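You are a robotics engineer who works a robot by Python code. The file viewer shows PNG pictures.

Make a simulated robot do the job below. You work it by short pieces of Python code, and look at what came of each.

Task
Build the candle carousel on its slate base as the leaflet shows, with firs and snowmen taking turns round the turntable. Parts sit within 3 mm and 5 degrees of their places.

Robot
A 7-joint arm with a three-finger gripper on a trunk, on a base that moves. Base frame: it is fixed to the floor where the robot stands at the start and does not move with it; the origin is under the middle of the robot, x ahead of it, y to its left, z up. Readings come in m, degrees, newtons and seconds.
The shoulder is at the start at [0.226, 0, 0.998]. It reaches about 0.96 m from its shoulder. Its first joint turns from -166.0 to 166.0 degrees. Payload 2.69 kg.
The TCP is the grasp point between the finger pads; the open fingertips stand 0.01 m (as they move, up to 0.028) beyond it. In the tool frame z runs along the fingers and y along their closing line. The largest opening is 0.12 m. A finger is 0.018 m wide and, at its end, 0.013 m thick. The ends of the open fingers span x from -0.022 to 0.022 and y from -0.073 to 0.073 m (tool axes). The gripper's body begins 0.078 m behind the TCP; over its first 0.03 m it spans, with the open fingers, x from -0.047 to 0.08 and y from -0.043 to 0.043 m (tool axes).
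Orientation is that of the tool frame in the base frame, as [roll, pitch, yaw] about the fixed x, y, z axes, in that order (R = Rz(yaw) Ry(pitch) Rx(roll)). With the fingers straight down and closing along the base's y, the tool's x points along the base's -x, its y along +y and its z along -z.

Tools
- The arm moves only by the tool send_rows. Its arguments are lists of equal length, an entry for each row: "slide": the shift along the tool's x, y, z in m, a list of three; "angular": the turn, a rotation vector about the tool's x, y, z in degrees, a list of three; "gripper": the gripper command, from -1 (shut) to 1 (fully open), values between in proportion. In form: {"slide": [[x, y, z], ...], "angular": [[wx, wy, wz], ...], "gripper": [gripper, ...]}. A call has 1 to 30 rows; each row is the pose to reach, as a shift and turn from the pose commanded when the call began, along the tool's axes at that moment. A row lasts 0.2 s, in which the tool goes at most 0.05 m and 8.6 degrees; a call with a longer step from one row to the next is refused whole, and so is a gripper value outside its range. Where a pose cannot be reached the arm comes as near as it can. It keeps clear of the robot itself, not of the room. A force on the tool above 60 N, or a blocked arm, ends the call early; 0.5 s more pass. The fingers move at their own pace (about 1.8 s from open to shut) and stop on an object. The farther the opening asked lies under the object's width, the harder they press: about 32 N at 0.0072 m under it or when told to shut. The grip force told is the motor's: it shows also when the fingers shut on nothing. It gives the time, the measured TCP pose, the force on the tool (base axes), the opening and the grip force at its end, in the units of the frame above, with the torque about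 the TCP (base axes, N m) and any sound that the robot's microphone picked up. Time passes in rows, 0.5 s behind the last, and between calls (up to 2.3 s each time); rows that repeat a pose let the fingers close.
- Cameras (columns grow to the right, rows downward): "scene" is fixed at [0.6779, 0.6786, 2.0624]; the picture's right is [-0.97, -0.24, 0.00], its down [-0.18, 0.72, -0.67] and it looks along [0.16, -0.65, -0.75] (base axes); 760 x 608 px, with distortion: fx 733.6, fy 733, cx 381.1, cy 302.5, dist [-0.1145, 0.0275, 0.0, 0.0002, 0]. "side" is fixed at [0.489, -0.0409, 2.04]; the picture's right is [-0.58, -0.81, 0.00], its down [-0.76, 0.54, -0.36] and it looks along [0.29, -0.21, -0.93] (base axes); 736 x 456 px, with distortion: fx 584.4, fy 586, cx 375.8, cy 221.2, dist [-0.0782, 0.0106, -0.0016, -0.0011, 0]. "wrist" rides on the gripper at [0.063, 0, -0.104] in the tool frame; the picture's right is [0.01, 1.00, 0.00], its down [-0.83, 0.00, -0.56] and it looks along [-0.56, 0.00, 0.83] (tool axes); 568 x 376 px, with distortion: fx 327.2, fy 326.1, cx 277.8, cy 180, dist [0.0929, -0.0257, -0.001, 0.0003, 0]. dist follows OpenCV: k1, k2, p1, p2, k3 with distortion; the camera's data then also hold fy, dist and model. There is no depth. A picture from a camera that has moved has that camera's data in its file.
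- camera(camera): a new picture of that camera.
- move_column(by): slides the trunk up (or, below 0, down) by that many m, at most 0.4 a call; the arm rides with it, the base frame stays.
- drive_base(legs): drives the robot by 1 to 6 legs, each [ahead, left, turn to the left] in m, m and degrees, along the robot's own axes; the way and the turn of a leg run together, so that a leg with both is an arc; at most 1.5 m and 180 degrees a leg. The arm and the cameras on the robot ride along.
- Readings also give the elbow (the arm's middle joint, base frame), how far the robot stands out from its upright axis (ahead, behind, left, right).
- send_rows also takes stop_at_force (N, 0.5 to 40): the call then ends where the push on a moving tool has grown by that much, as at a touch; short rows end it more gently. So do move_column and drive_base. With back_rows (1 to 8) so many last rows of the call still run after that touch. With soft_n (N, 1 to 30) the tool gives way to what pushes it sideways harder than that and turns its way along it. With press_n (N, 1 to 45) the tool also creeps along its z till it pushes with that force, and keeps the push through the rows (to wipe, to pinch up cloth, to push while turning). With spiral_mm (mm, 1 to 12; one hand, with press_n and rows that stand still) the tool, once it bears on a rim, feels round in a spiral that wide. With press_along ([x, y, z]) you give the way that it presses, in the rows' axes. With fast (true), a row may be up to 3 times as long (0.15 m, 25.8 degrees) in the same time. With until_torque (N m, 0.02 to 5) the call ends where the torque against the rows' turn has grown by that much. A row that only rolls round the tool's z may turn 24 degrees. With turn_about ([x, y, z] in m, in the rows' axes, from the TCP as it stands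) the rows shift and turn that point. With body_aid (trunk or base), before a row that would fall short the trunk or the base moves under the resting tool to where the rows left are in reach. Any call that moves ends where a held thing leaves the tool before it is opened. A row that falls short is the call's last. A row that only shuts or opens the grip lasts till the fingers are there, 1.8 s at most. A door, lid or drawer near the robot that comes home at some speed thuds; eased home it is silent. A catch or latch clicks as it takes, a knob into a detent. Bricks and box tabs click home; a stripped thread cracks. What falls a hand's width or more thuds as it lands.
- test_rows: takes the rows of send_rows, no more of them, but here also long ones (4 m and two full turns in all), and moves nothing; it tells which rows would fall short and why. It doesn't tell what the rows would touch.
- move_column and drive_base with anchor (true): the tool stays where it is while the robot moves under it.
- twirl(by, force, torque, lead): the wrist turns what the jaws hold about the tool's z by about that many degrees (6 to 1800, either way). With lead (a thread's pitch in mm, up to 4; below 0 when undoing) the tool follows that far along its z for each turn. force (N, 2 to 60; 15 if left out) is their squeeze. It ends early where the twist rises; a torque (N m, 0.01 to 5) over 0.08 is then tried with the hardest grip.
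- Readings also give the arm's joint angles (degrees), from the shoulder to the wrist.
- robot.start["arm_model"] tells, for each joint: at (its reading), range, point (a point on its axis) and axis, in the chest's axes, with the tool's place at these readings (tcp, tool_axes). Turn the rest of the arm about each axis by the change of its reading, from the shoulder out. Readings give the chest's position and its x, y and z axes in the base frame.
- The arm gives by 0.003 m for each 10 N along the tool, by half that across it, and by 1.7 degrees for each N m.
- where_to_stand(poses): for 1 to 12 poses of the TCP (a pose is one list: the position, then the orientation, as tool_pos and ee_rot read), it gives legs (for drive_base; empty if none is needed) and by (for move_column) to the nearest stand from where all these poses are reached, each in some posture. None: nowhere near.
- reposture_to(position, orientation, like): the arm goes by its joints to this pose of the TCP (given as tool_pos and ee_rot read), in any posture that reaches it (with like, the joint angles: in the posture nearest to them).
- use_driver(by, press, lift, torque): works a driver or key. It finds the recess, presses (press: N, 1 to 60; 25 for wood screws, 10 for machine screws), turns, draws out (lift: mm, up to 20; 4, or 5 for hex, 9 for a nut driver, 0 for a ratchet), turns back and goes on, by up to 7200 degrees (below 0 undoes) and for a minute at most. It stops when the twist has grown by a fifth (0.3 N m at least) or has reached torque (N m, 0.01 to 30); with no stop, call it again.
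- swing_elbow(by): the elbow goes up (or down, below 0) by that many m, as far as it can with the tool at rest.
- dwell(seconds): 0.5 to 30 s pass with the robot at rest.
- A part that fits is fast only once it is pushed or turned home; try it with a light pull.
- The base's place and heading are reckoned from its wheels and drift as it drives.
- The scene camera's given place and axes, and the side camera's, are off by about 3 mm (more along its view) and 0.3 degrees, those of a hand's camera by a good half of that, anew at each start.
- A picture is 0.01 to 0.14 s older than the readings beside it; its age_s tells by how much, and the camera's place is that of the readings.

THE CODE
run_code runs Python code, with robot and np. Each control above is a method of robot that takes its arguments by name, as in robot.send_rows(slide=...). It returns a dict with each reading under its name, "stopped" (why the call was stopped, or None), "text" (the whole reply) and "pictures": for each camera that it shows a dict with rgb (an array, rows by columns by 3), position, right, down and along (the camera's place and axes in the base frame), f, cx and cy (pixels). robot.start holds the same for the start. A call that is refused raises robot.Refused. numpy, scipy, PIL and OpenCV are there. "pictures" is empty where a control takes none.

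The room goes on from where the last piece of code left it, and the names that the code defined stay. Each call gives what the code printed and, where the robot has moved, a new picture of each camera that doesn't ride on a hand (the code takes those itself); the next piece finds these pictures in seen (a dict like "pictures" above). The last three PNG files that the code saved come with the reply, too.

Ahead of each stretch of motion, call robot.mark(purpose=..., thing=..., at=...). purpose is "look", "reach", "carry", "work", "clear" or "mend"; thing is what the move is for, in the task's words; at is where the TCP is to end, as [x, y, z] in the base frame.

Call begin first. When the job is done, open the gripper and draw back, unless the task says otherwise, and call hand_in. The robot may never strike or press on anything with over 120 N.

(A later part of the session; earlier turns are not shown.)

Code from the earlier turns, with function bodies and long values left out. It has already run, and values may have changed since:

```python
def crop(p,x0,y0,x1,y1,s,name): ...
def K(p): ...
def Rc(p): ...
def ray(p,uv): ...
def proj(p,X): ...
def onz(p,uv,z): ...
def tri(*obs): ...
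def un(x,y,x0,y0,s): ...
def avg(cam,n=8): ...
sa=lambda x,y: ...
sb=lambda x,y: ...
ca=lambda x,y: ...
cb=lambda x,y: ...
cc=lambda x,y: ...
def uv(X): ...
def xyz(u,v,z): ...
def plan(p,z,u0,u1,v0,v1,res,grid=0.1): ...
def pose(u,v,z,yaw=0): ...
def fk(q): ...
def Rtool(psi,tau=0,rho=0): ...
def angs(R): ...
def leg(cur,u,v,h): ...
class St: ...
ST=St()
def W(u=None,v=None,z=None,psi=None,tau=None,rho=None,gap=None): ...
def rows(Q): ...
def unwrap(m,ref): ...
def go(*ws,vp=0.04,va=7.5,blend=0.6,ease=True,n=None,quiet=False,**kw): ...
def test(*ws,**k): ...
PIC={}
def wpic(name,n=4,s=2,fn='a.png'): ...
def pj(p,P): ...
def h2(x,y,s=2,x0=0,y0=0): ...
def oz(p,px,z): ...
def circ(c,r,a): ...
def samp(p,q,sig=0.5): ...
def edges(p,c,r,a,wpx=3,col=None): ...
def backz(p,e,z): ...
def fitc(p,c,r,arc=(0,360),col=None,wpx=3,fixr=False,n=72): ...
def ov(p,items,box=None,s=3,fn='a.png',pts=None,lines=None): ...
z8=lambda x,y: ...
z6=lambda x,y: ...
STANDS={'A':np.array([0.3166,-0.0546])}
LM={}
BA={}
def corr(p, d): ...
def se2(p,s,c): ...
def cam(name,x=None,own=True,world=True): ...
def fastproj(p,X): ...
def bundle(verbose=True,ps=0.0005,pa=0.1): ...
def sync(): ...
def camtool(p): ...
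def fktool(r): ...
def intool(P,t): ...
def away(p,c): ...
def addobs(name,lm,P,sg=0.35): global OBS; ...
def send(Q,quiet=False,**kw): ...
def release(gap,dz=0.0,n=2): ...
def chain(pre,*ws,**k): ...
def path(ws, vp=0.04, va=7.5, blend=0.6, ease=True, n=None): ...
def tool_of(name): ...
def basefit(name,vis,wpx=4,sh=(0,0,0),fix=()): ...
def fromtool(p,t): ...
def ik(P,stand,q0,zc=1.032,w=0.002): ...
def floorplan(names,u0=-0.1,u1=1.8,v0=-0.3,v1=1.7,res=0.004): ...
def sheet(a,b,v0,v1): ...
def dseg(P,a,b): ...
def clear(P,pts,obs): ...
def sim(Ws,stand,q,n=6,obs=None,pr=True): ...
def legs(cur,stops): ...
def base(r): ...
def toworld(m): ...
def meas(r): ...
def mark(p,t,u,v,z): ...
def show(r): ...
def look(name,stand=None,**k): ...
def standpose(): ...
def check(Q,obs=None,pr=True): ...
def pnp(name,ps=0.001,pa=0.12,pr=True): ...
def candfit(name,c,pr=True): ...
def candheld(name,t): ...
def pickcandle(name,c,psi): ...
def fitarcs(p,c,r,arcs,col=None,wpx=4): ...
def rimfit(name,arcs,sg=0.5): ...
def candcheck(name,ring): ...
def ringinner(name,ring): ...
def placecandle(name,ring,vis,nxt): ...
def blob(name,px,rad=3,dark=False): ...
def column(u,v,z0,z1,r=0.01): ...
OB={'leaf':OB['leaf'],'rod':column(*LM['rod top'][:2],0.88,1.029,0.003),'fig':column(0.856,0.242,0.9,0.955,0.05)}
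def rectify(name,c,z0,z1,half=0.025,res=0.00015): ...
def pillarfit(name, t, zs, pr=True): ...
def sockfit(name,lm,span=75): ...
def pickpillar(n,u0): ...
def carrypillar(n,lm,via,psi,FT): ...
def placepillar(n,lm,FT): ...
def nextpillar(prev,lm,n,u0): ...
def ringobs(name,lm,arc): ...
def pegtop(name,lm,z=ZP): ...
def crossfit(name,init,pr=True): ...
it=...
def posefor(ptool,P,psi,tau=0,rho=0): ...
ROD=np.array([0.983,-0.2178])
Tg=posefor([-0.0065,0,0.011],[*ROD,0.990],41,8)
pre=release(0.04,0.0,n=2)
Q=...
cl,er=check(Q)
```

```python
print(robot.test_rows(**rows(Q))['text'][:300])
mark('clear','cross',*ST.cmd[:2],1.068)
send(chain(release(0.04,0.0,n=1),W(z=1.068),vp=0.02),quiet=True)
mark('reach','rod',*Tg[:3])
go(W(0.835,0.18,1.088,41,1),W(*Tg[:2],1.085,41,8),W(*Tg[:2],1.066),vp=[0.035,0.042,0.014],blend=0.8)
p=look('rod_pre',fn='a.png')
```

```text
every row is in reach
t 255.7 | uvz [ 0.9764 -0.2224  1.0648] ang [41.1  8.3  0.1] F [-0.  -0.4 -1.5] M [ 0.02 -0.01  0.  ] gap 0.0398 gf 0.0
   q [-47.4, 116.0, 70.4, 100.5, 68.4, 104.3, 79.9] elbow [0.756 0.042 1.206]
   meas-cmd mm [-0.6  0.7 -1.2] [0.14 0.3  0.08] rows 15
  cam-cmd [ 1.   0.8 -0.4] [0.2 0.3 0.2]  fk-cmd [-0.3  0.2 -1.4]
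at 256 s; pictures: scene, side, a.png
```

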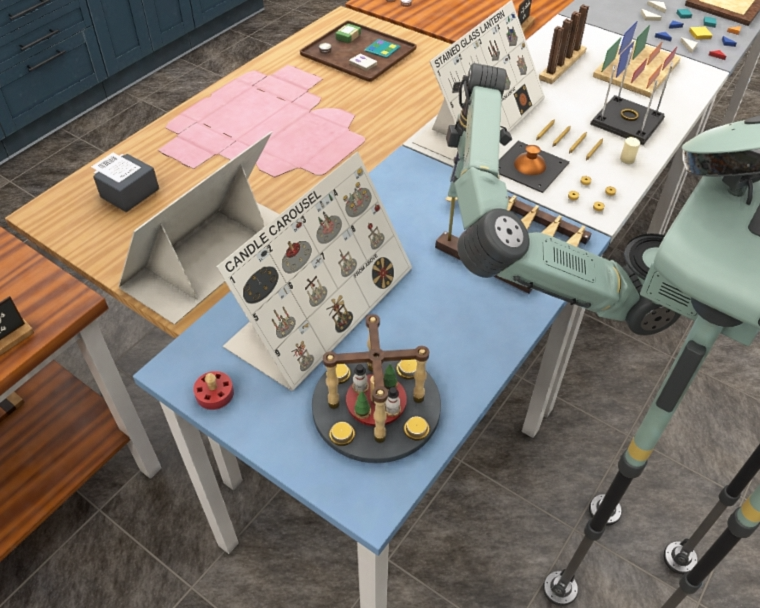

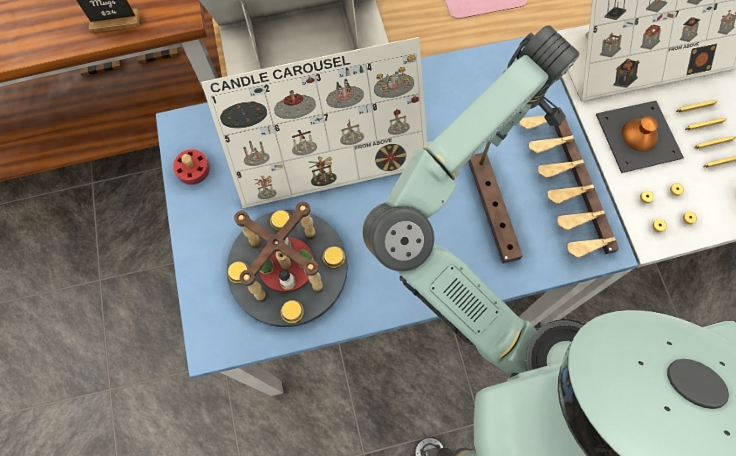

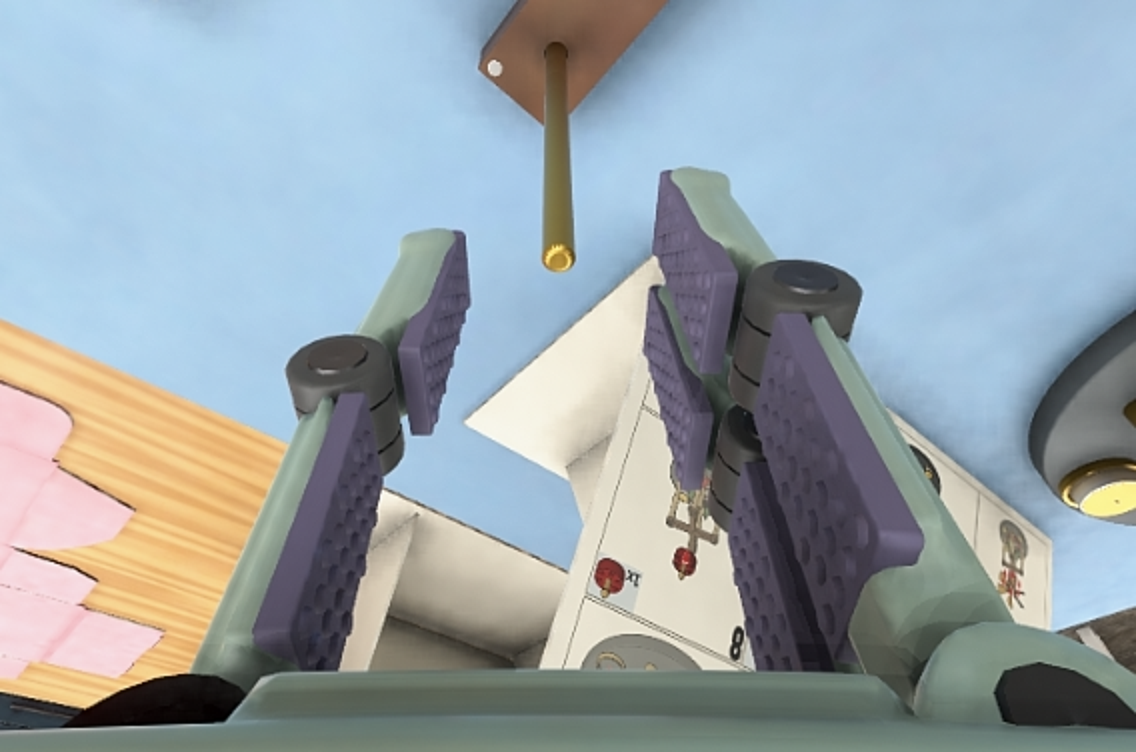

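```python
w=cam('rod_pre'); t=tool_of('rod_pre'); print(t.round(4))
crop(w,250,10,310,145,8,'a.png'); crop(w,190,105,250,225,8,'b.png'); crop(w,310,75,390,255,6,'c.png')
```

```text
[ 0.978  -0.2222  1.0655 41.1989  8.303   0.2197]
at 256 s; pictures: a.png, b.png, c.png
```

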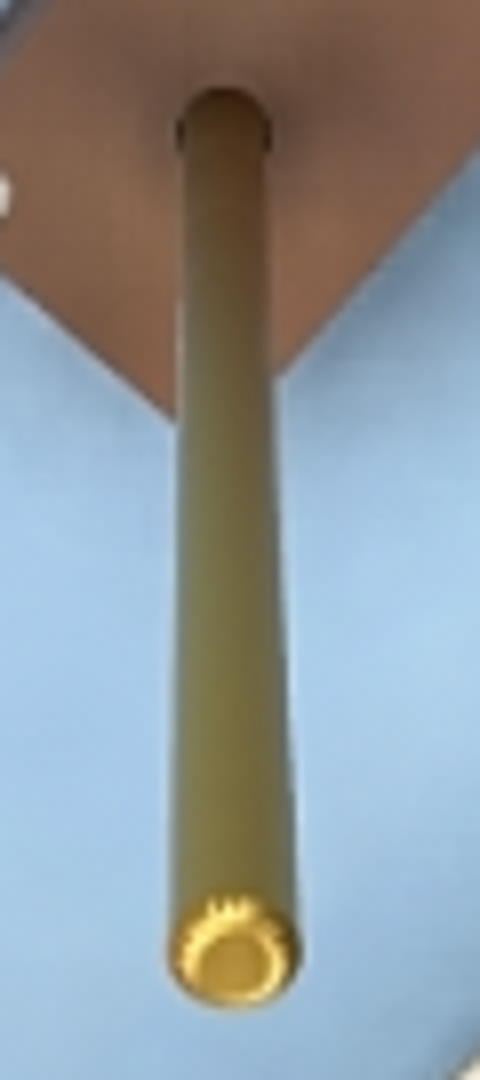

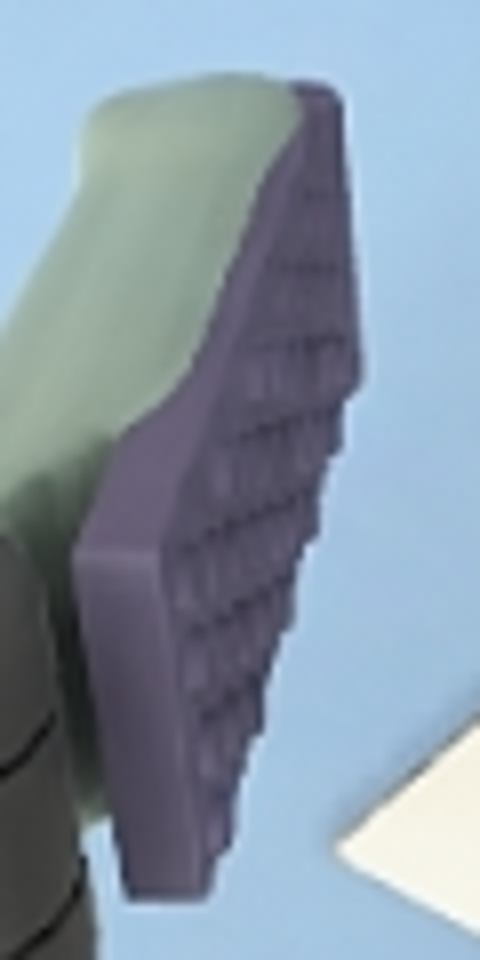

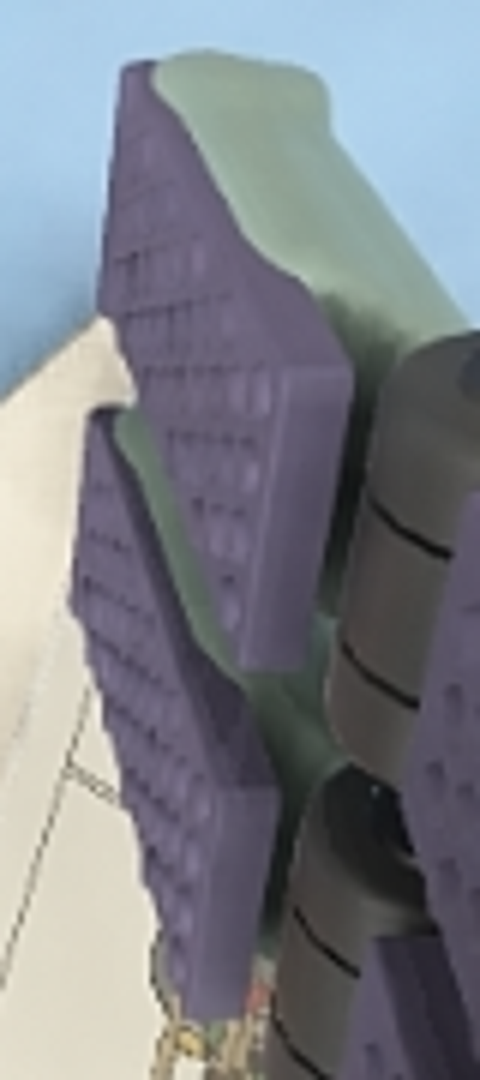

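```python
def ony(name,px,y):
    w=cam(name); t=tool_of(name); o,d=ray(w,px); Rt=Rtool(*t[3:6]); o=Rt.T@(o-xyz(*t[:3])); d=Rt.T@d; return o+d*(y-o[1])/d[1]
for nm,pts,box,y in [('thumb',[(340,90),(362,385),(158,555),(205,897)],(190,105,8),-0.0205),('near',[(122,68),(100,315),(283,368),(243,667)],(310,75,6),0.0205),('far',[(88,412),(72,605),(222,790),(190,1018)],(310,75,6),0.0205)]:
    print(nm,[ (ony('rod_pre',un(x,y_,*box),y)[[0,2]]*1000).round(1).tolist() for x,y_ in pts])
top=oz(w,un(235,962,250,10,8),1.0286); foot=oz(w,un(225,130,250,10,8),0.882); print(top.round(4),foot.round(4))
print('r top',np.linalg.norm(oz(w,un(168,950,250,10,8),1.0266)-oz(w,un(302,950,250,10,8),1.0266))/2,'r foot',np.linalg.norm(oz(w,un(186,130,250,10,8),0.882)-oz(w,un(263,130,250,10,8),0.882))/2,'hole',np.linalg.norm(oz(w,un(177,130,250,10,8),0.882)-oz(w,un(272,130,250,10,8),0.882))/2)
print([ (k,LM[k].round(4)) for k in LM if 'dot' in k])
b=blob('rod_pre',h2(495,68),3); print(oz(w,b,0.8825).round(4))
```

```text
thumb [[7.3, 32.4], [-10.7, 31.4], [12.3, -22.9], [-4.1, -22.8]]
near [[22.1, 27.4], [4.7, 26.5], [25.5, -24.5], [10.1, -25.6]]
far [[-3.7, 27.7], [-20.3, 26.6], [2.2, -25.2], [-13.5, -25.6]]
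[ 0.9831 -0.2172  1.0286] [ 0.9832 -0.2171  0.882 ]
r top 0.003986307525049958 r foot 0.0037955005458813777 hole 0.004682732966935058
[('rackdot', array([ 0.763 , -0.2047,  0.8824])), ('rackdot2', array([ 1.0036, -0.2329,  0.8823])), ('vdot', array([ 0.7293, -0.4277,  0.8794])), ('vdot2', array([ 1.0681, -0.4404,  0.8794]))]
[ 1.0039 -0.2322  0.8825]
at 256 s; pictures: none, as the robot has not moved
```

```python
ROD=np.array([0.9831,-0.2172])
Tg=posefor([-0.0065,0,0.002],[*ROD,0.9975],41,8); print(Tg.round(4))
ST.cmd=t.copy()
mark('reach','rod',*Tg[:3])
go(W(*Tg[:2],1.035,41,8,0,0.024),W(*Tg[:3]),vp=[0.016,0.013])
p=look('rod_at',fn='a.png'); w=cam('rod_at')
b=blob('rod_at',pj(w,LM['rackdot2'])[0],4) if (pj(w,LM['rackdot2'])[0]>6).all() else None; print(b, None if b is None else oz(w,b,0.8825).round(4))
ov(w,[((*ROD,0.882),0.004),((*ROD,1.0266),0.004),((*ROD,1.0286),0.002)],s=2,fn='a.png')
```

```text
[ 0.978  -0.2216  0.9986 41.      8.      0.    ]
t 257.3 | uvz [ 0.9799 -0.221   0.9971] ang [40.7  7.7 -0.3] F [ 0.3  0.3 -0.1] M [-0.03  0.01  0.  ] gap 0.0241 gf 0.1
   q [-48.6, 110.9, 75.1, 107.0, 73.2, 98.6, 77.9] elbow [0.761 0.06  1.17 ]
   meas-cmd mm [ 1.8  0.6 -1.5] [-0.26 -0.3  -0.3 ] rows 7
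  cam-cmd [ 1.5 -0.2 -0.3] [-0.31 -0.3  -0.29]  fk-cmd [ 0.8 -0.6 -1.3]
(np.float64(241.73552045362496), np.float64(68.8505467800729)) [ 1.0038 -0.2331  0.8825]
at 257 s; pictures: scene, side, a.png
```

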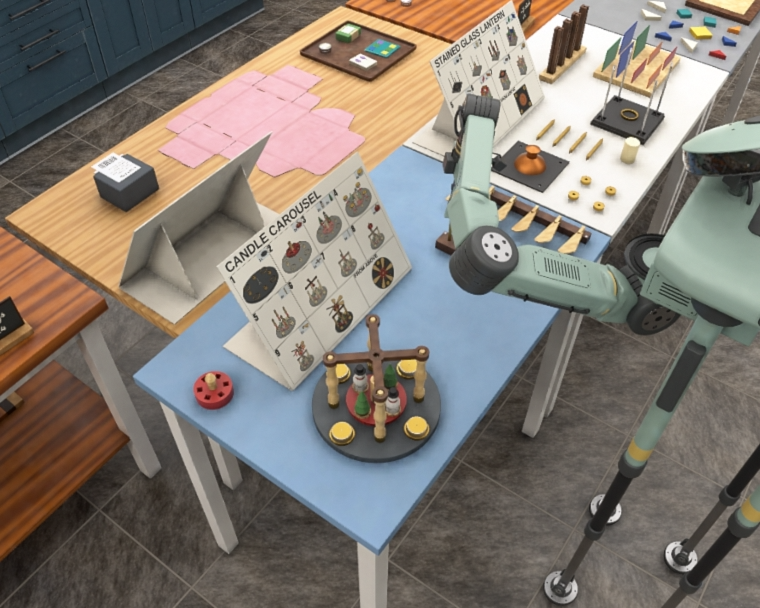

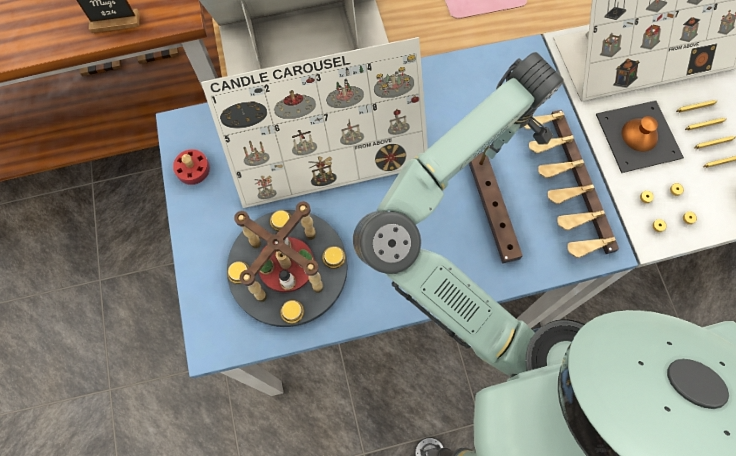

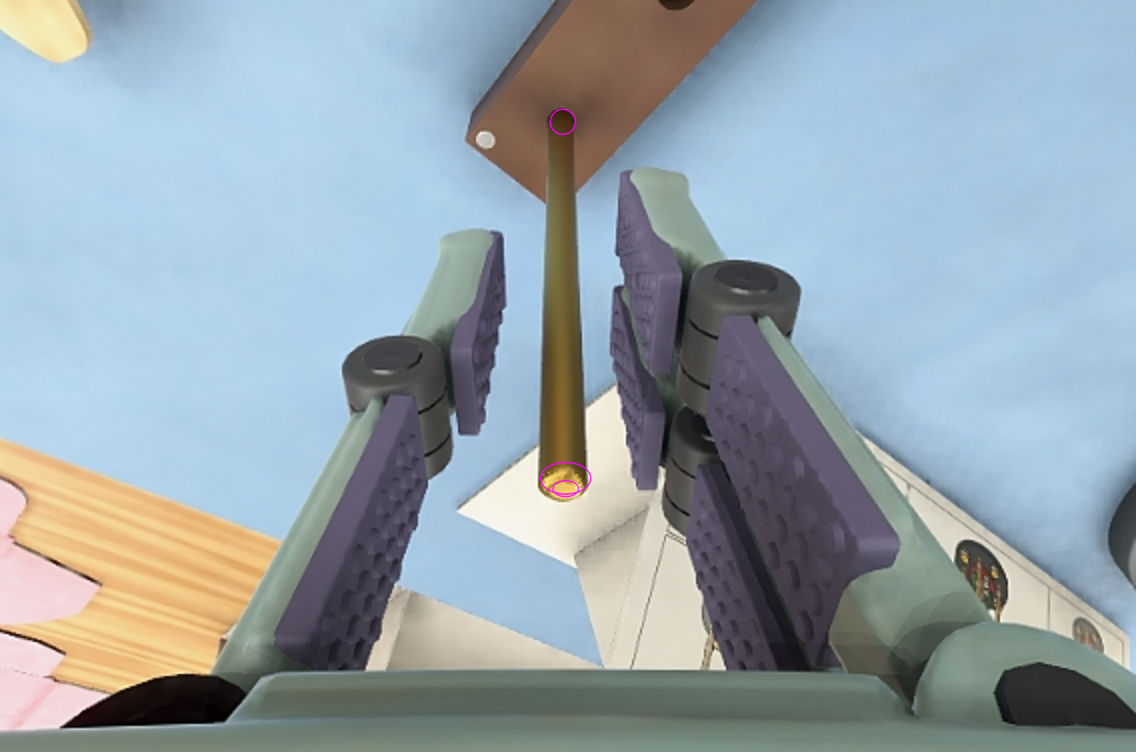

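```python
t=tool_of('rod_at'); ST.cmd=t.copy()
R2=np.array([0.983,-0.2181]); print((intool([*R2,0.9975],t)*1000).round(1))
T2=posefor([-0.0065,0,0.001],[*R2,0.9965],*t[3:6]); print(((T2-t)[:3]*1000).round(1))
Q=np.array([np.r_[T2[:2],t[2:6],0.0]]*2)
send(Q)
p=look('rod_grip',fn='a.png')
```

```text
[-4.9  0.6  1.4]
[-1.5 -0.6 -1.6]
t 257.9 | uvz [ 0.9772 -0.2242  0.9981] ang [40.7  7.7 -0.3] F [-0.2 -0.8 -0.3] M [-0.02 -0.04  0.02] gap 0.008 gf 10.1
   q [-48.6, 110.9, 75.0, 107.3, 73.1, 98.6, 77.5] elbow [0.761 0.06  1.17 ]
   meas-cmd mm [-0.8 -1.8 -0.1] [ 0.05  0.   -0.01] rows 2
  cam-cmd [-0.5 -0.   0.3] [ 0.12  0.01 -0.08]  fk-cmd [-0.9 -1.1 -1.1]
at 258 s; pictures: scene, side, a.png
```

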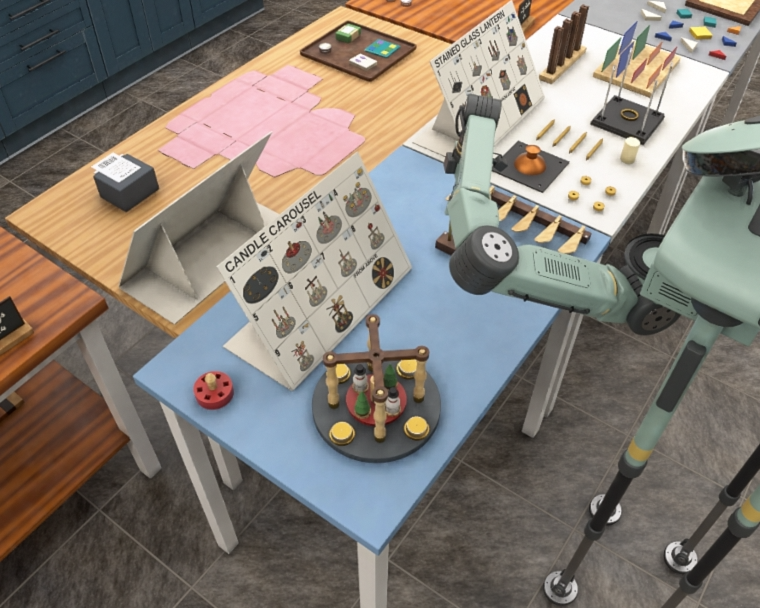

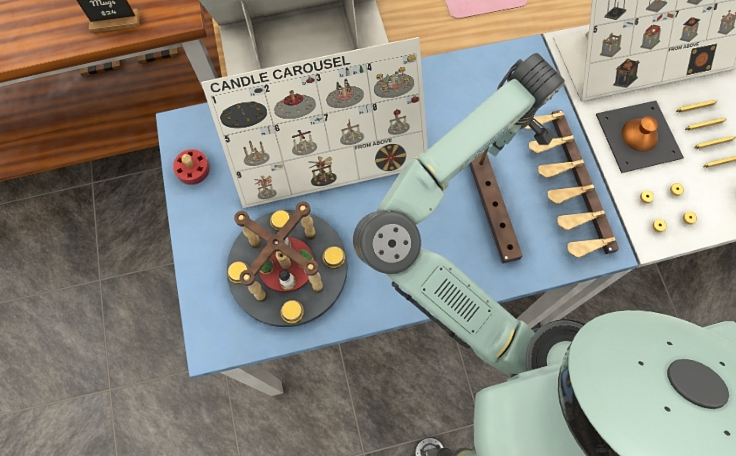

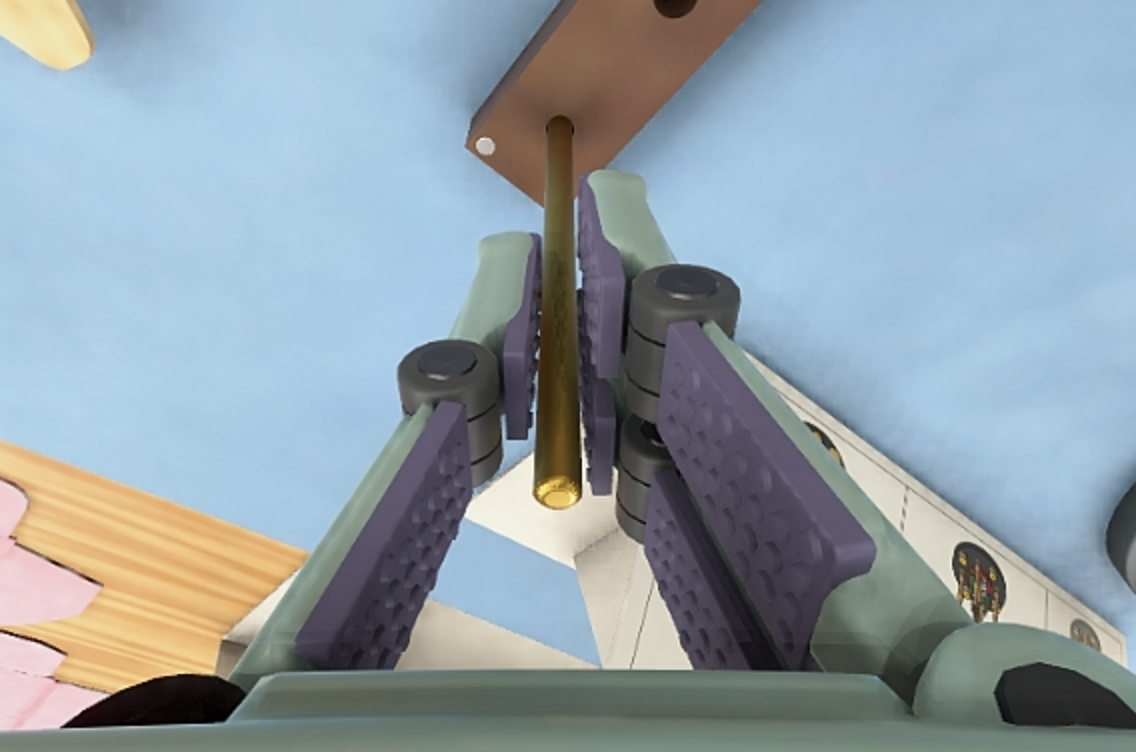

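```python
p=look('rod_grip2',fn='b.png'); w=cam('rod_grip2'); t=tool_of('rod_grip2'); print('gap',ST.r['finger_gap'],ST.r['grip_force'])
b=blob('rod_grip2',h2(485,146),4); dd=oz(w,b,0.8825)-np.array([1.0039,-0.2322,0.8825]); print('dot shift',(dd*1000).round(1))
foot=np.array([0.9832,-0.2171,0.882])+dd; top=oz(w,h2(557.5,497),1.0286); print(foot.round(4),top.round(4))
RF=intool(foot,t); RT=intool(top,t); print(RF.round(4),RT.round(4))
RD=(RF-RT)/np.linalg.norm(RF-RT); print('dir',RD, np.degrees(np.arctan2(RD[0],RD[2])),np.degrees(np.arctan2(RD[1],RD[2])))
ov(w,[(foot,0.004),(top,0.002),(top-[0,0,0.002],0.004)],box=(230,40,330,270),s=4,fn='a.png')
Th=posefor(RT+RD*0.1686,[0.8555,0.2421,1.036],41,7.7,-0.3); print(Th.round(4))
ST.cmd=np.r_[t[:2],t[2:]]
Q=path([W(z=1.035),W(0.975,-0.205,1.10,41),W(0.91,0.02,1.188),W(*Th[:2],1.188,*Th[3:]),W(*Th[:3])],vp=[0.012,0.03,0.04,0.035,0.012],blend=0.7)
cl,er=check(Q,{k:OB[k] for k in('leaf','cross')}); print(Q[:,:5].round(3)); print(robot.test_rows(**rows(Q))['text'][:400])
```

```text
cam-cmd [-0.5 -0.   0.3] [ 0.12  0.01 -0.08]  fk-cmd [-0.9 -1.1 -1.1]
gap 0.008 10.1
dot shift [-0.2 -0.2  0. ]
[ 0.983  -0.2173  0.882 ] [ 0.9838 -0.217   1.0286]
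[0.0082 0.001  0.1164] [-0.0122 -0.0002 -0.0288]
dir [0.1392 0.0082 0.9902] 8.0042211745742 0.47709198634941924
[ 0.8503  0.2369  1.1744 41.      7.7    -0.3   ]
check: rows 21 clear (np.float64(0.117), 'elb', 'cross') at [ 0.978 -0.222  1.005 40.805] err 0.0000 q end [-93. 117.  63.  73.  73. 114. 149.] margin [71.  4. 73. 40. 91.  0. 23.] elbow end [0.531 0.144 1.212] zmin 1.174
[[ 0.978 -0.222  1.005 40.805  7.705]
 [ 0.978 -0.222  1.015 40.806  7.705]
 [ 0.977 -0.222  1.028 40.811  7.705]
 [ 0.977 -0.219  1.047 40.846  7.705]
 [ 0.976 -0.212  1.072 40.916  7.705]
 [ 0.972 -0.197  1.096 40.977  7.705]
 [ 0.964 -0.168  1.114 40.998  7.705]
 [ 0.955 -0.134  1.128 41.     7.705]
 [ 0.944 -0.099  1.141 41.     7.705]
 [ 0.934 -0.064  1.155 41.     7.705]
 [ 0.924 -0.029  1.169 41.     7.705]
 [ 0.914  0.006  1.181 41.     7.705]
 [ 0.905  0.04   1.187 41.     7.705]
 [ 0.895  0.073  1.188 41.     7.704]
 [ 0.886  0.106  1.188 41.     7.703]
 [ 0.877  0.139  1.188 41.     7.702]
 [ 0.868  0.171  1.188 41.     7.702]
 [ 0.86   0.203  1.188 41.     7.701]
 [ 0.853  0.228  1.185 41.     7.7  ]
 [ 0.851  0.235  1.179 41.     7.7  ]
 [ 0.85   0.237  1.174 41.     7.7  ]]
would fall short: row 12, 13, 14, 15, 16, 17, 18, 19, 20, 21 (row 12: the arm would meet the robot's body; short by 0.034 m and 0.0 degrees; another posture of the arm reaches the last pose; with body_aid the robot looks for a place from which the rows are in reach)
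at 258 s; pictures: scene, side, b.png, a.png
```

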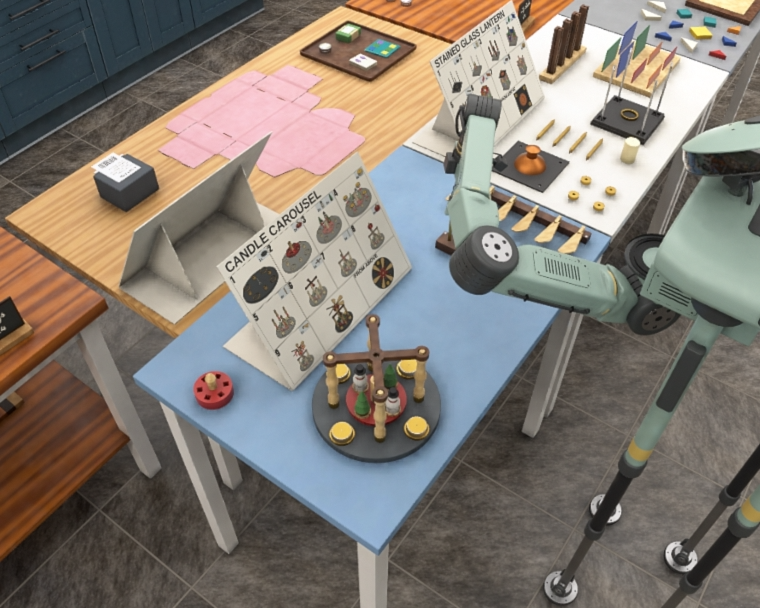

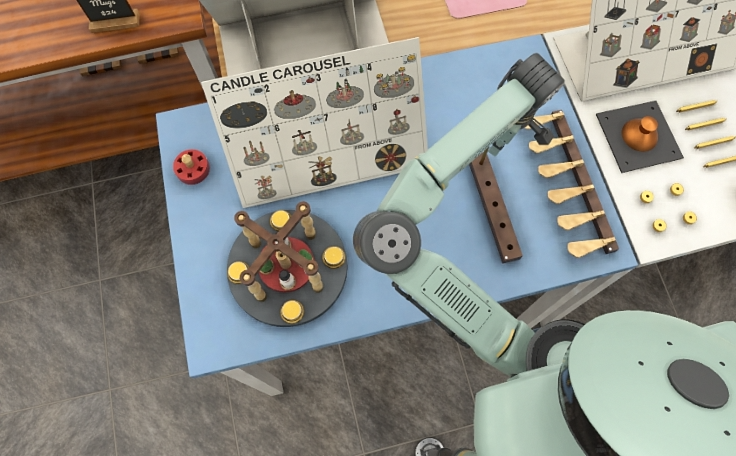

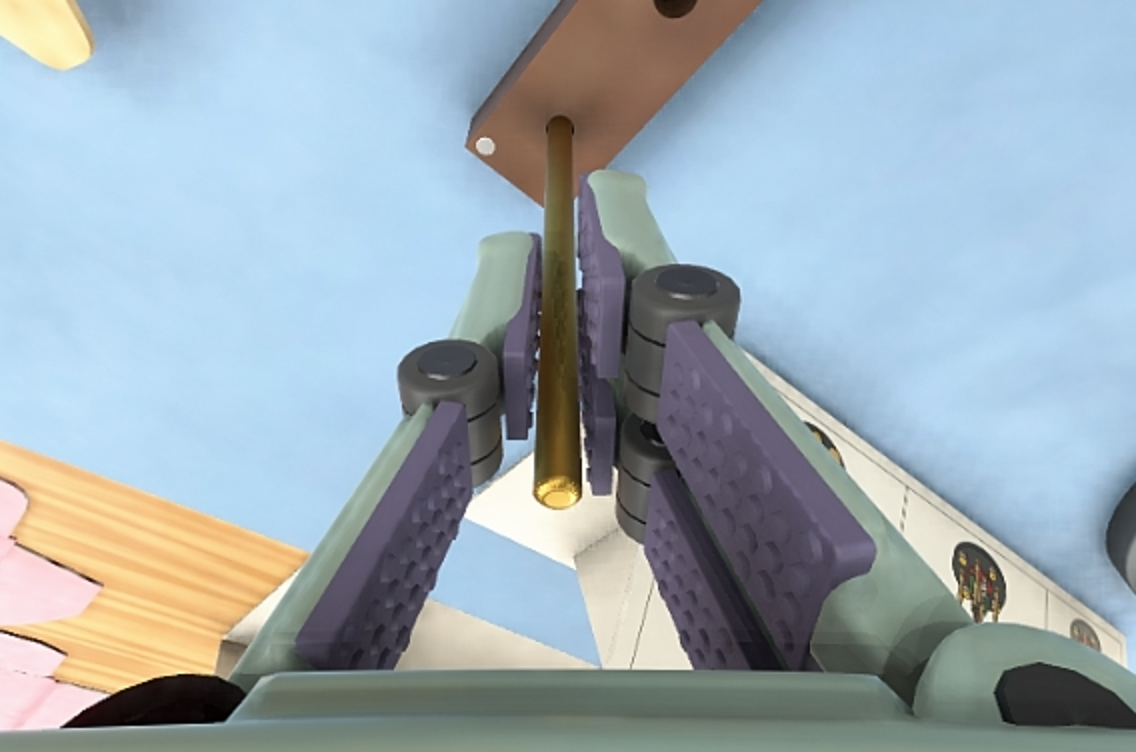

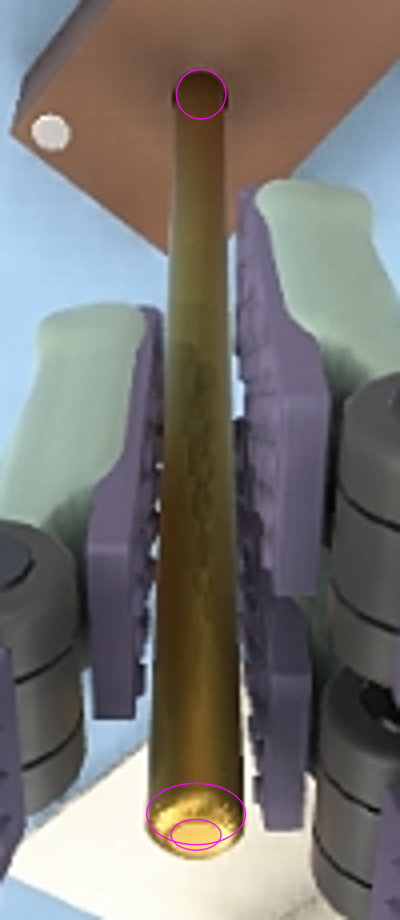

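```python
def tr(Q): 
    s=robot.test_rows(**rows(Q[:30]))['text']; return s[:260]
for name,ws in {
 'low then up':[W(z=1.035),W(0.975,-0.205,1.07,41),W(0.90,0.05,1.09),W(0.87,0.13,1.18),W(*Th[:2],1.182,*Th[3:]),W(*Th[:3])],
 'out':[W(z=1.035),W(0.98,-0.205,1.07,41),W(0.96,0.03,1.12),W(0.90,0.13,1.18),W(*Th[:2],1.182,*Th[3:]),W(*Th[:3])],
 'up at end':[W(z=1.035),W(0.98,-0.205,1.07,41),W(*Th[:2],1.07,*Th[3:]),W(*Th[:2],1.20)],
 }.items():
    Q=path(ws,vp=0.035,blend=0.7); print(name,len(Q),tr(Q)); print(Q[10:,:3].round(3).tolist())
```

```text
low then up 19 would fall short: row 14, 15, 16, 17, 18, 19 (row 14: the arm would meet the robot's body; short by 0.031 m and 0.0 degrees; another posture of the arm reaches the last pose; with body_aid the robot looks for a place from which the rows are in reach)
[[0.899, 0.05, 1.098], [0.891, 0.073, 1.117], [0.883, 0.095, 1.141], [0.875, 0.117, 1.163], [0.868, 0.143, 1.177], [0.862, 0.174, 1.181], [0.856, 0.206, 1.18], [0.852, 0.227, 1.177], [0.85, 0.237, 1.174]]
out 18 would fall short: row 13, 14, 15, 16, 17, 18 (row 13: the arm would meet the robot's body; short by 0.034 m and 0.0 degrees; another posture of the arm reaches the last pose; with body_aid the robot looks for a place from which the rows are in reach)
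[[0.94, 0.064, 1.14], [0.924, 0.09, 1.156], [0.908, 0.117, 1.17], [0.893, 0.146, 1.179], [0.878, 0.176, 1.181], [0.864, 0.207, 1.181], [0.855, 0.227, 1.177], [0.85, 0.237, 1.174]]
up at end 21 would fall short: row 19, 20, 21 (row 19: the arm would meet the robot's body; short by 0.011 m and 0.0 degrees; another posture of the arm reaches the last pose; with body_aid the robot looks for a place from which the rows are in reach)
[[0.901, 0.063, 1.07], [0.892, 0.096, 1.07], [0.882, 0.128, 1.07], [0.873, 0.161, 1.07], [0.863, 0.193, 1.07], [0.855, 0.221, 1.075], [0.851, 0.235, 1.095], [0.85, 0.237, 1.127], [0.85, 0.237, 1.161], [0.85, 0.237, 1.186], [0.85, 0.237, 1.2]]
at 258 s; pictures: scene, side
```

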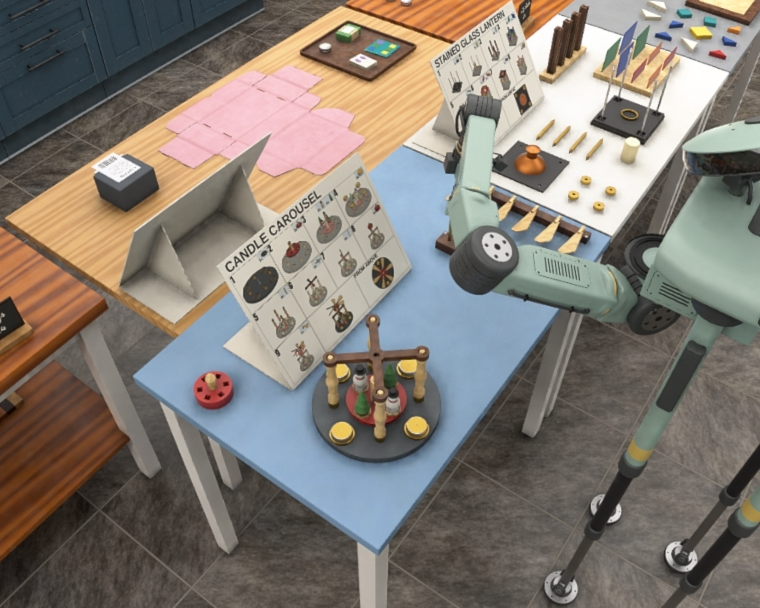

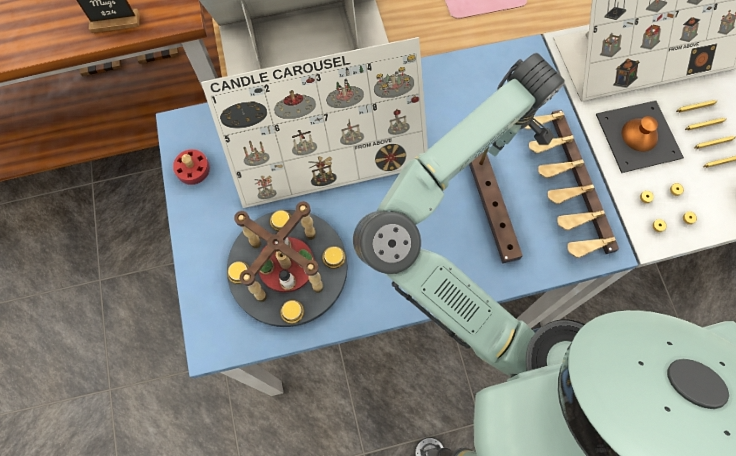

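```python
import re
def zmax(psi,tau=7.7,uvp=(0.8503,0.2369)):
    Q=[np.r_[ST.cmd[:2],1.07,ST.cmd[3:],0],np.r_[0.91,0.0,1.08,(41+psi)/2,tau,0,0],np.r_[uvp,1.08,psi,tau,0,0]]+[np.r_[uvp,z,psi,tau,0,0] for z in np.arange(1.09,1.26,0.01)]
    Q=np.array(Q); s=robot.test_rows(**rows(Q))['text']
    m=re.search(r'\(row (\d+): ([^;]*);',s)
    return (round(Q[int(m.group(1))-2][2],3),m.group(2)) if m else s[:50]
for psi in (30,41,55,70,90,110,130,160,190): print(psi,zmax(psi))
for tau in (0,15,25): print('tau',tau,zmax(41,tau))
```

```text
30 (np.float64(1.15), "the arm would meet the robot's body")
41 (np.float64(1.15), "the arm would meet the robot's body")
55 (np.float64(1.14), "the arm would meet the robot's body")
70 (np.float64(1.13), "the arm would meet the robot's body")
90 (np.float64(1.11), "the arm would meet the robot's body")
110 (np.float64(1.1), "the arm would meet the robot's body")
130 (np.float64(1.08), "the arm would meet the robot's body")
160 (np.float64(1.08), "the arm would meet the robot's body")
190 (np.float64(1.08), "the arm would meet the robot's body")
tau 0 (np.float64(1.11), "the arm would meet the robot's body")
tau 15 (np.float64(1.19), "the arm would meet the robot's body")
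tau 25 (np.float64(1.24), "the arm would meet the robot's body")
at 258 s; pictures: scene, side
```

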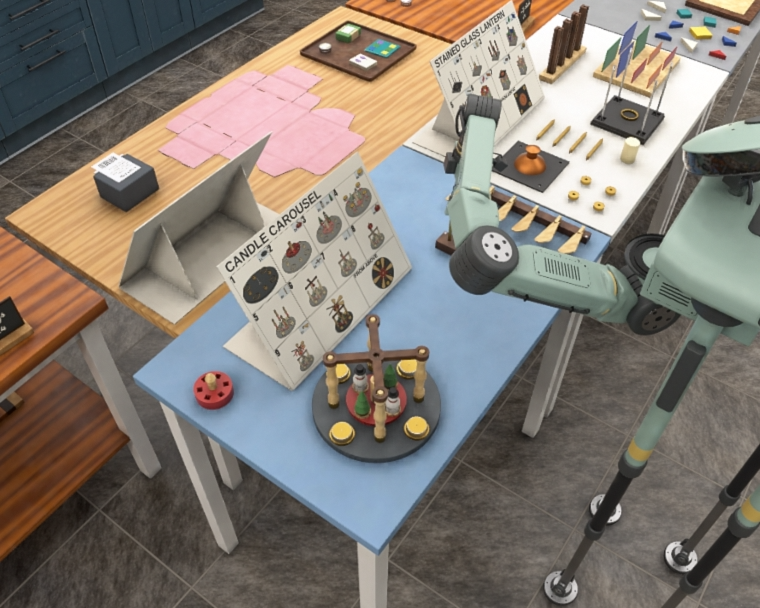

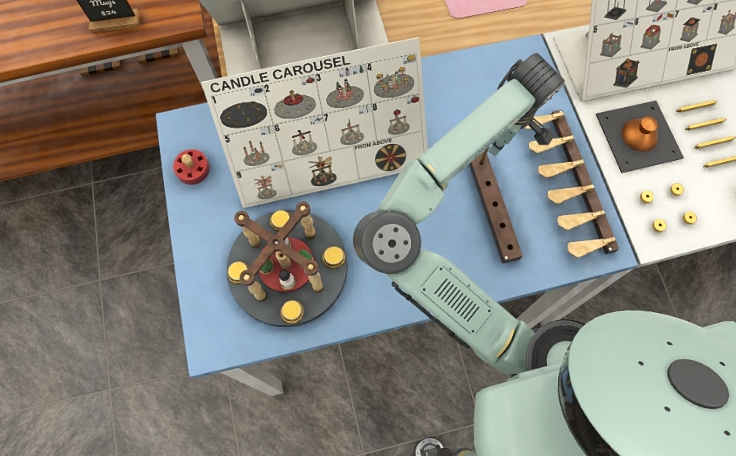

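```python
import time
sh=np.array([0.518,-0.170])
def zmax2(az,d,psi,tau=0,z0=1.06):
    P=sh+d*np.array([np.cos(np.radians(az)),np.sin(np.radians(az))])
    Q=[np.r_[ST.cmd[:2],1.05,ST.cmd[3:],0],np.r_[(ST.cmd[:2]+P)/2+[0.03,0],z0,(41+psi)/2,tau,0,0],np.r_[P,z0,psi,tau,0,0]]+[np.r_[P,z,psi,tau,0,0] for z in np.arange(z0+0.01,1.26,0.01)]
    Q=np.array(Q); s=robot.test_rows(**rows(Q))['text']
    m=re.search(r'\(row (\d+): ([^;]*);',s)
    return '%.2f %s'%(Q[max(int(m.group(1))-2,0)][2],'body' if 'body' in m.group(2) else m.group(2)[:22]) if m else s[:20]
t0=time.time()
for az in (-30,-15,0,15,30,50):
    print(az,[zmax2(az,d,az+20) for d in (0.35,0.45,0.55,0.6)],round(time.time()-t0))
```

```text
-30 ['1.19 joint 2, 6 at its end ', '1.18 joint 2, 6 at its end ', '1.17 joint 2, 6 at its end ', '1.17 joint 2, 6 at its end '] 2
-15 ['1.19 joint 2, 6 at its end ', '1.18 joint 2, 6 at its end ', '1.17 joint 2, 6 at its end ', '1.17 joint 2, 6 at its end '] 5
0 ['1.19 joint 2, 6 at its end ', '1.18 joint 2, 6 at its end ', '1.17 joint 2, 6 at its end ', '1.17 joint 2, 6 at its end '] 7
15 ['1.15 body', '1.18 joint 2, 6 at its end ', '1.17 joint 2, 6 at its end ', '1.17 joint 2, 6 at its end '] 9
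30 ['1.12 body', '1.13 body', '1.17 joint 2, 6 at its end ', '1.17 joint 2, 6 at its end '] 12
50 ['1.12 body', '1.11 body', '1.11 body', '1.12 body'] 15
at 258 s; pictures: scene, side
```

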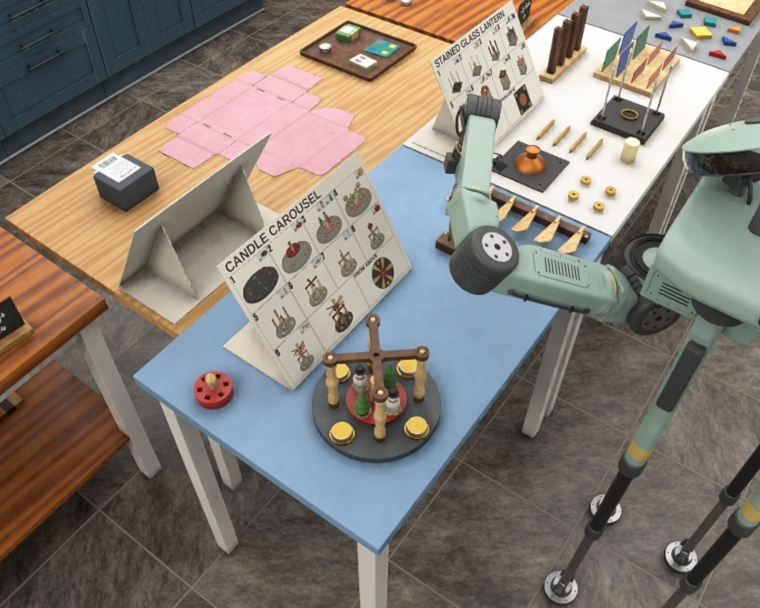

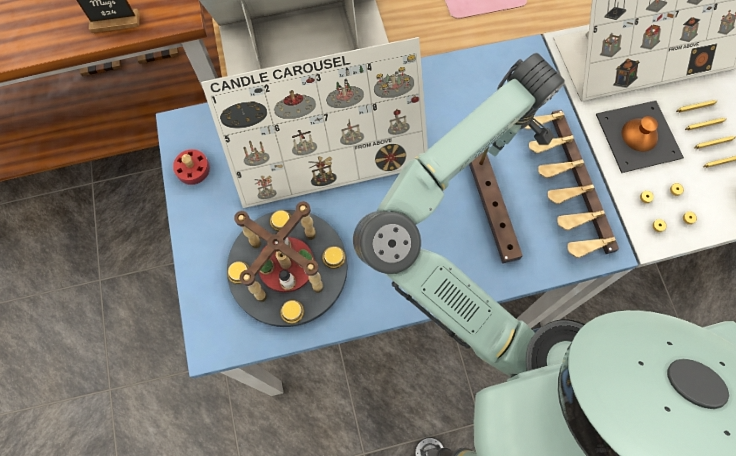

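```python
print(ST.r['text']); print(STANDS, {k:BA[k] for k in BA if k.startswith('s') and len(k)<=4})
Tc=np.array([0.838,-0.285,1.20,-42,7.7,-0.3])
Q=path([W(z=1.035),W(0.965,-0.228,1.11,30),W(*Tc)],vp=[0.012,0.03,0.035],blend=0.7)
print(len(Q),tr(Q)); check(Q,{k:OB[k] for k in('leaf','cross')})
Q2=np.r_[Q[::2],[np.r_[Tc[:2],z,Tc[3:],0] for z in np.arange(1.2,1.02,-0.02)]]; print(tr(Q2))
```

```text
clock: 257.9
tool_pos: [0.8438, -0.5567, 0.9981]
ee_rot: [-179.7, 7.7, -159.3]
contact_force: [-0.5, -0.7, -0.3]
moment: [-0.03, -0.03, 0.02]
finger_gap: 0.008
grip_force: 10.1
joint angles: [-48.6, 110.9, 75.0, 107.3, 73.1, 98.6, 77.5]
elbow: [0.7383, -0.2154, 1.1704]
joints allow a turn about the tool's z of: [90.0, -250.0]
trunk travel left (down, up): [-0.611, 0.003]
robot x, y, heading: [0.218, -0.2717, -19.9]
stands out: [0.725, 0.306, 0.306, 0.306]
chest position: [0.3358, -0.3135, 1.034]
chest axes: [[0.9405, -0.3398, 0.0], [0.3398, 0.9405, 0.0], [0.0, 0.0, 1.0]]
{'A': array([ 0.3166, -0.0546]), 'B': array([0.9545, 0.9578]), 'V': array([ 0.303 , -0.1716])} {'sfix': array([ 0.0051, -0.0003,  0.0045]), 'sB': array([ 0.0005, -0.017 , -0.0063,  0.0001]), 'sV': array([-0.0114,  0.0009, -0.0289, -0.    ])}
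17 every row is in reach
check: rows 17 clear (np.float64(0.117), 'elb', 'cross') at [ 0.978 -0.222  1.005 40.805] err 0.0000 q end [-44. 118.  44. 102.  51. 115. 142.] margin [115.   6.  73.  40.  92.   0.  30.] elbow end [0.752 0.027 1.226] zmin 1.174
every row is in reach
at 258 s; pictures: scene, side
```

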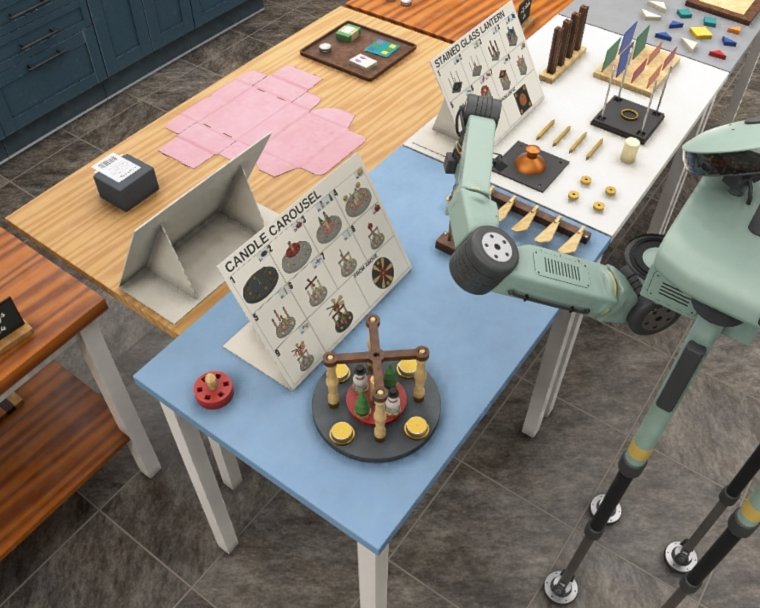

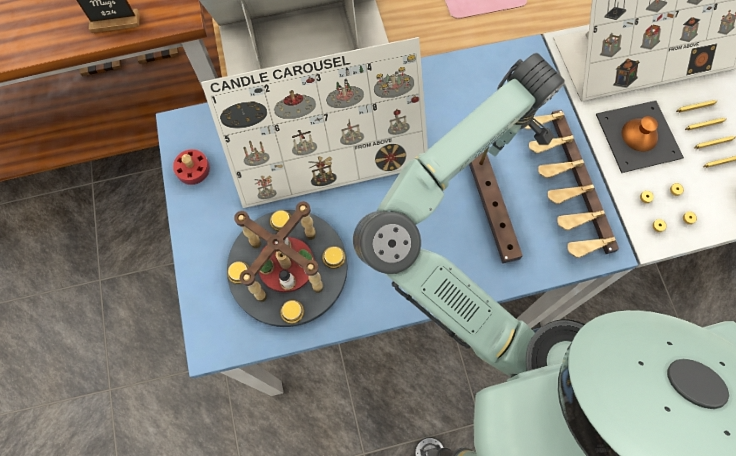

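```python
mark('carry','rod',0.85,0.245,1.06)
r=send(Q)
p=look('rod_up',fn='a.png')
```

```text
t 261.7 | uvz [ 0.8351 -0.2835  1.1999] ang [-41.7   7.4   0.2] F [ 0.5  0.1 -0.5] M [-0.    0.03 -0.03] gap 0.008 gf 32.0
   q [-44.1, 118.3, 44.3, 102.4, 51.4, 115.4, 141.2] elbow [0.753 0.028 1.227]
   meas-cmd mm [-2.9  1.5 -0.1] [ 0.34 -0.3   0.5 ] rows 17
  cam-cmd [-1.3  0.2 -0.4] [ 0.24 -0.28  0.49]  fk-cmd [-2.2 -0.9 -1.4]
at 262 s; pictures: scene, side, a.png
```

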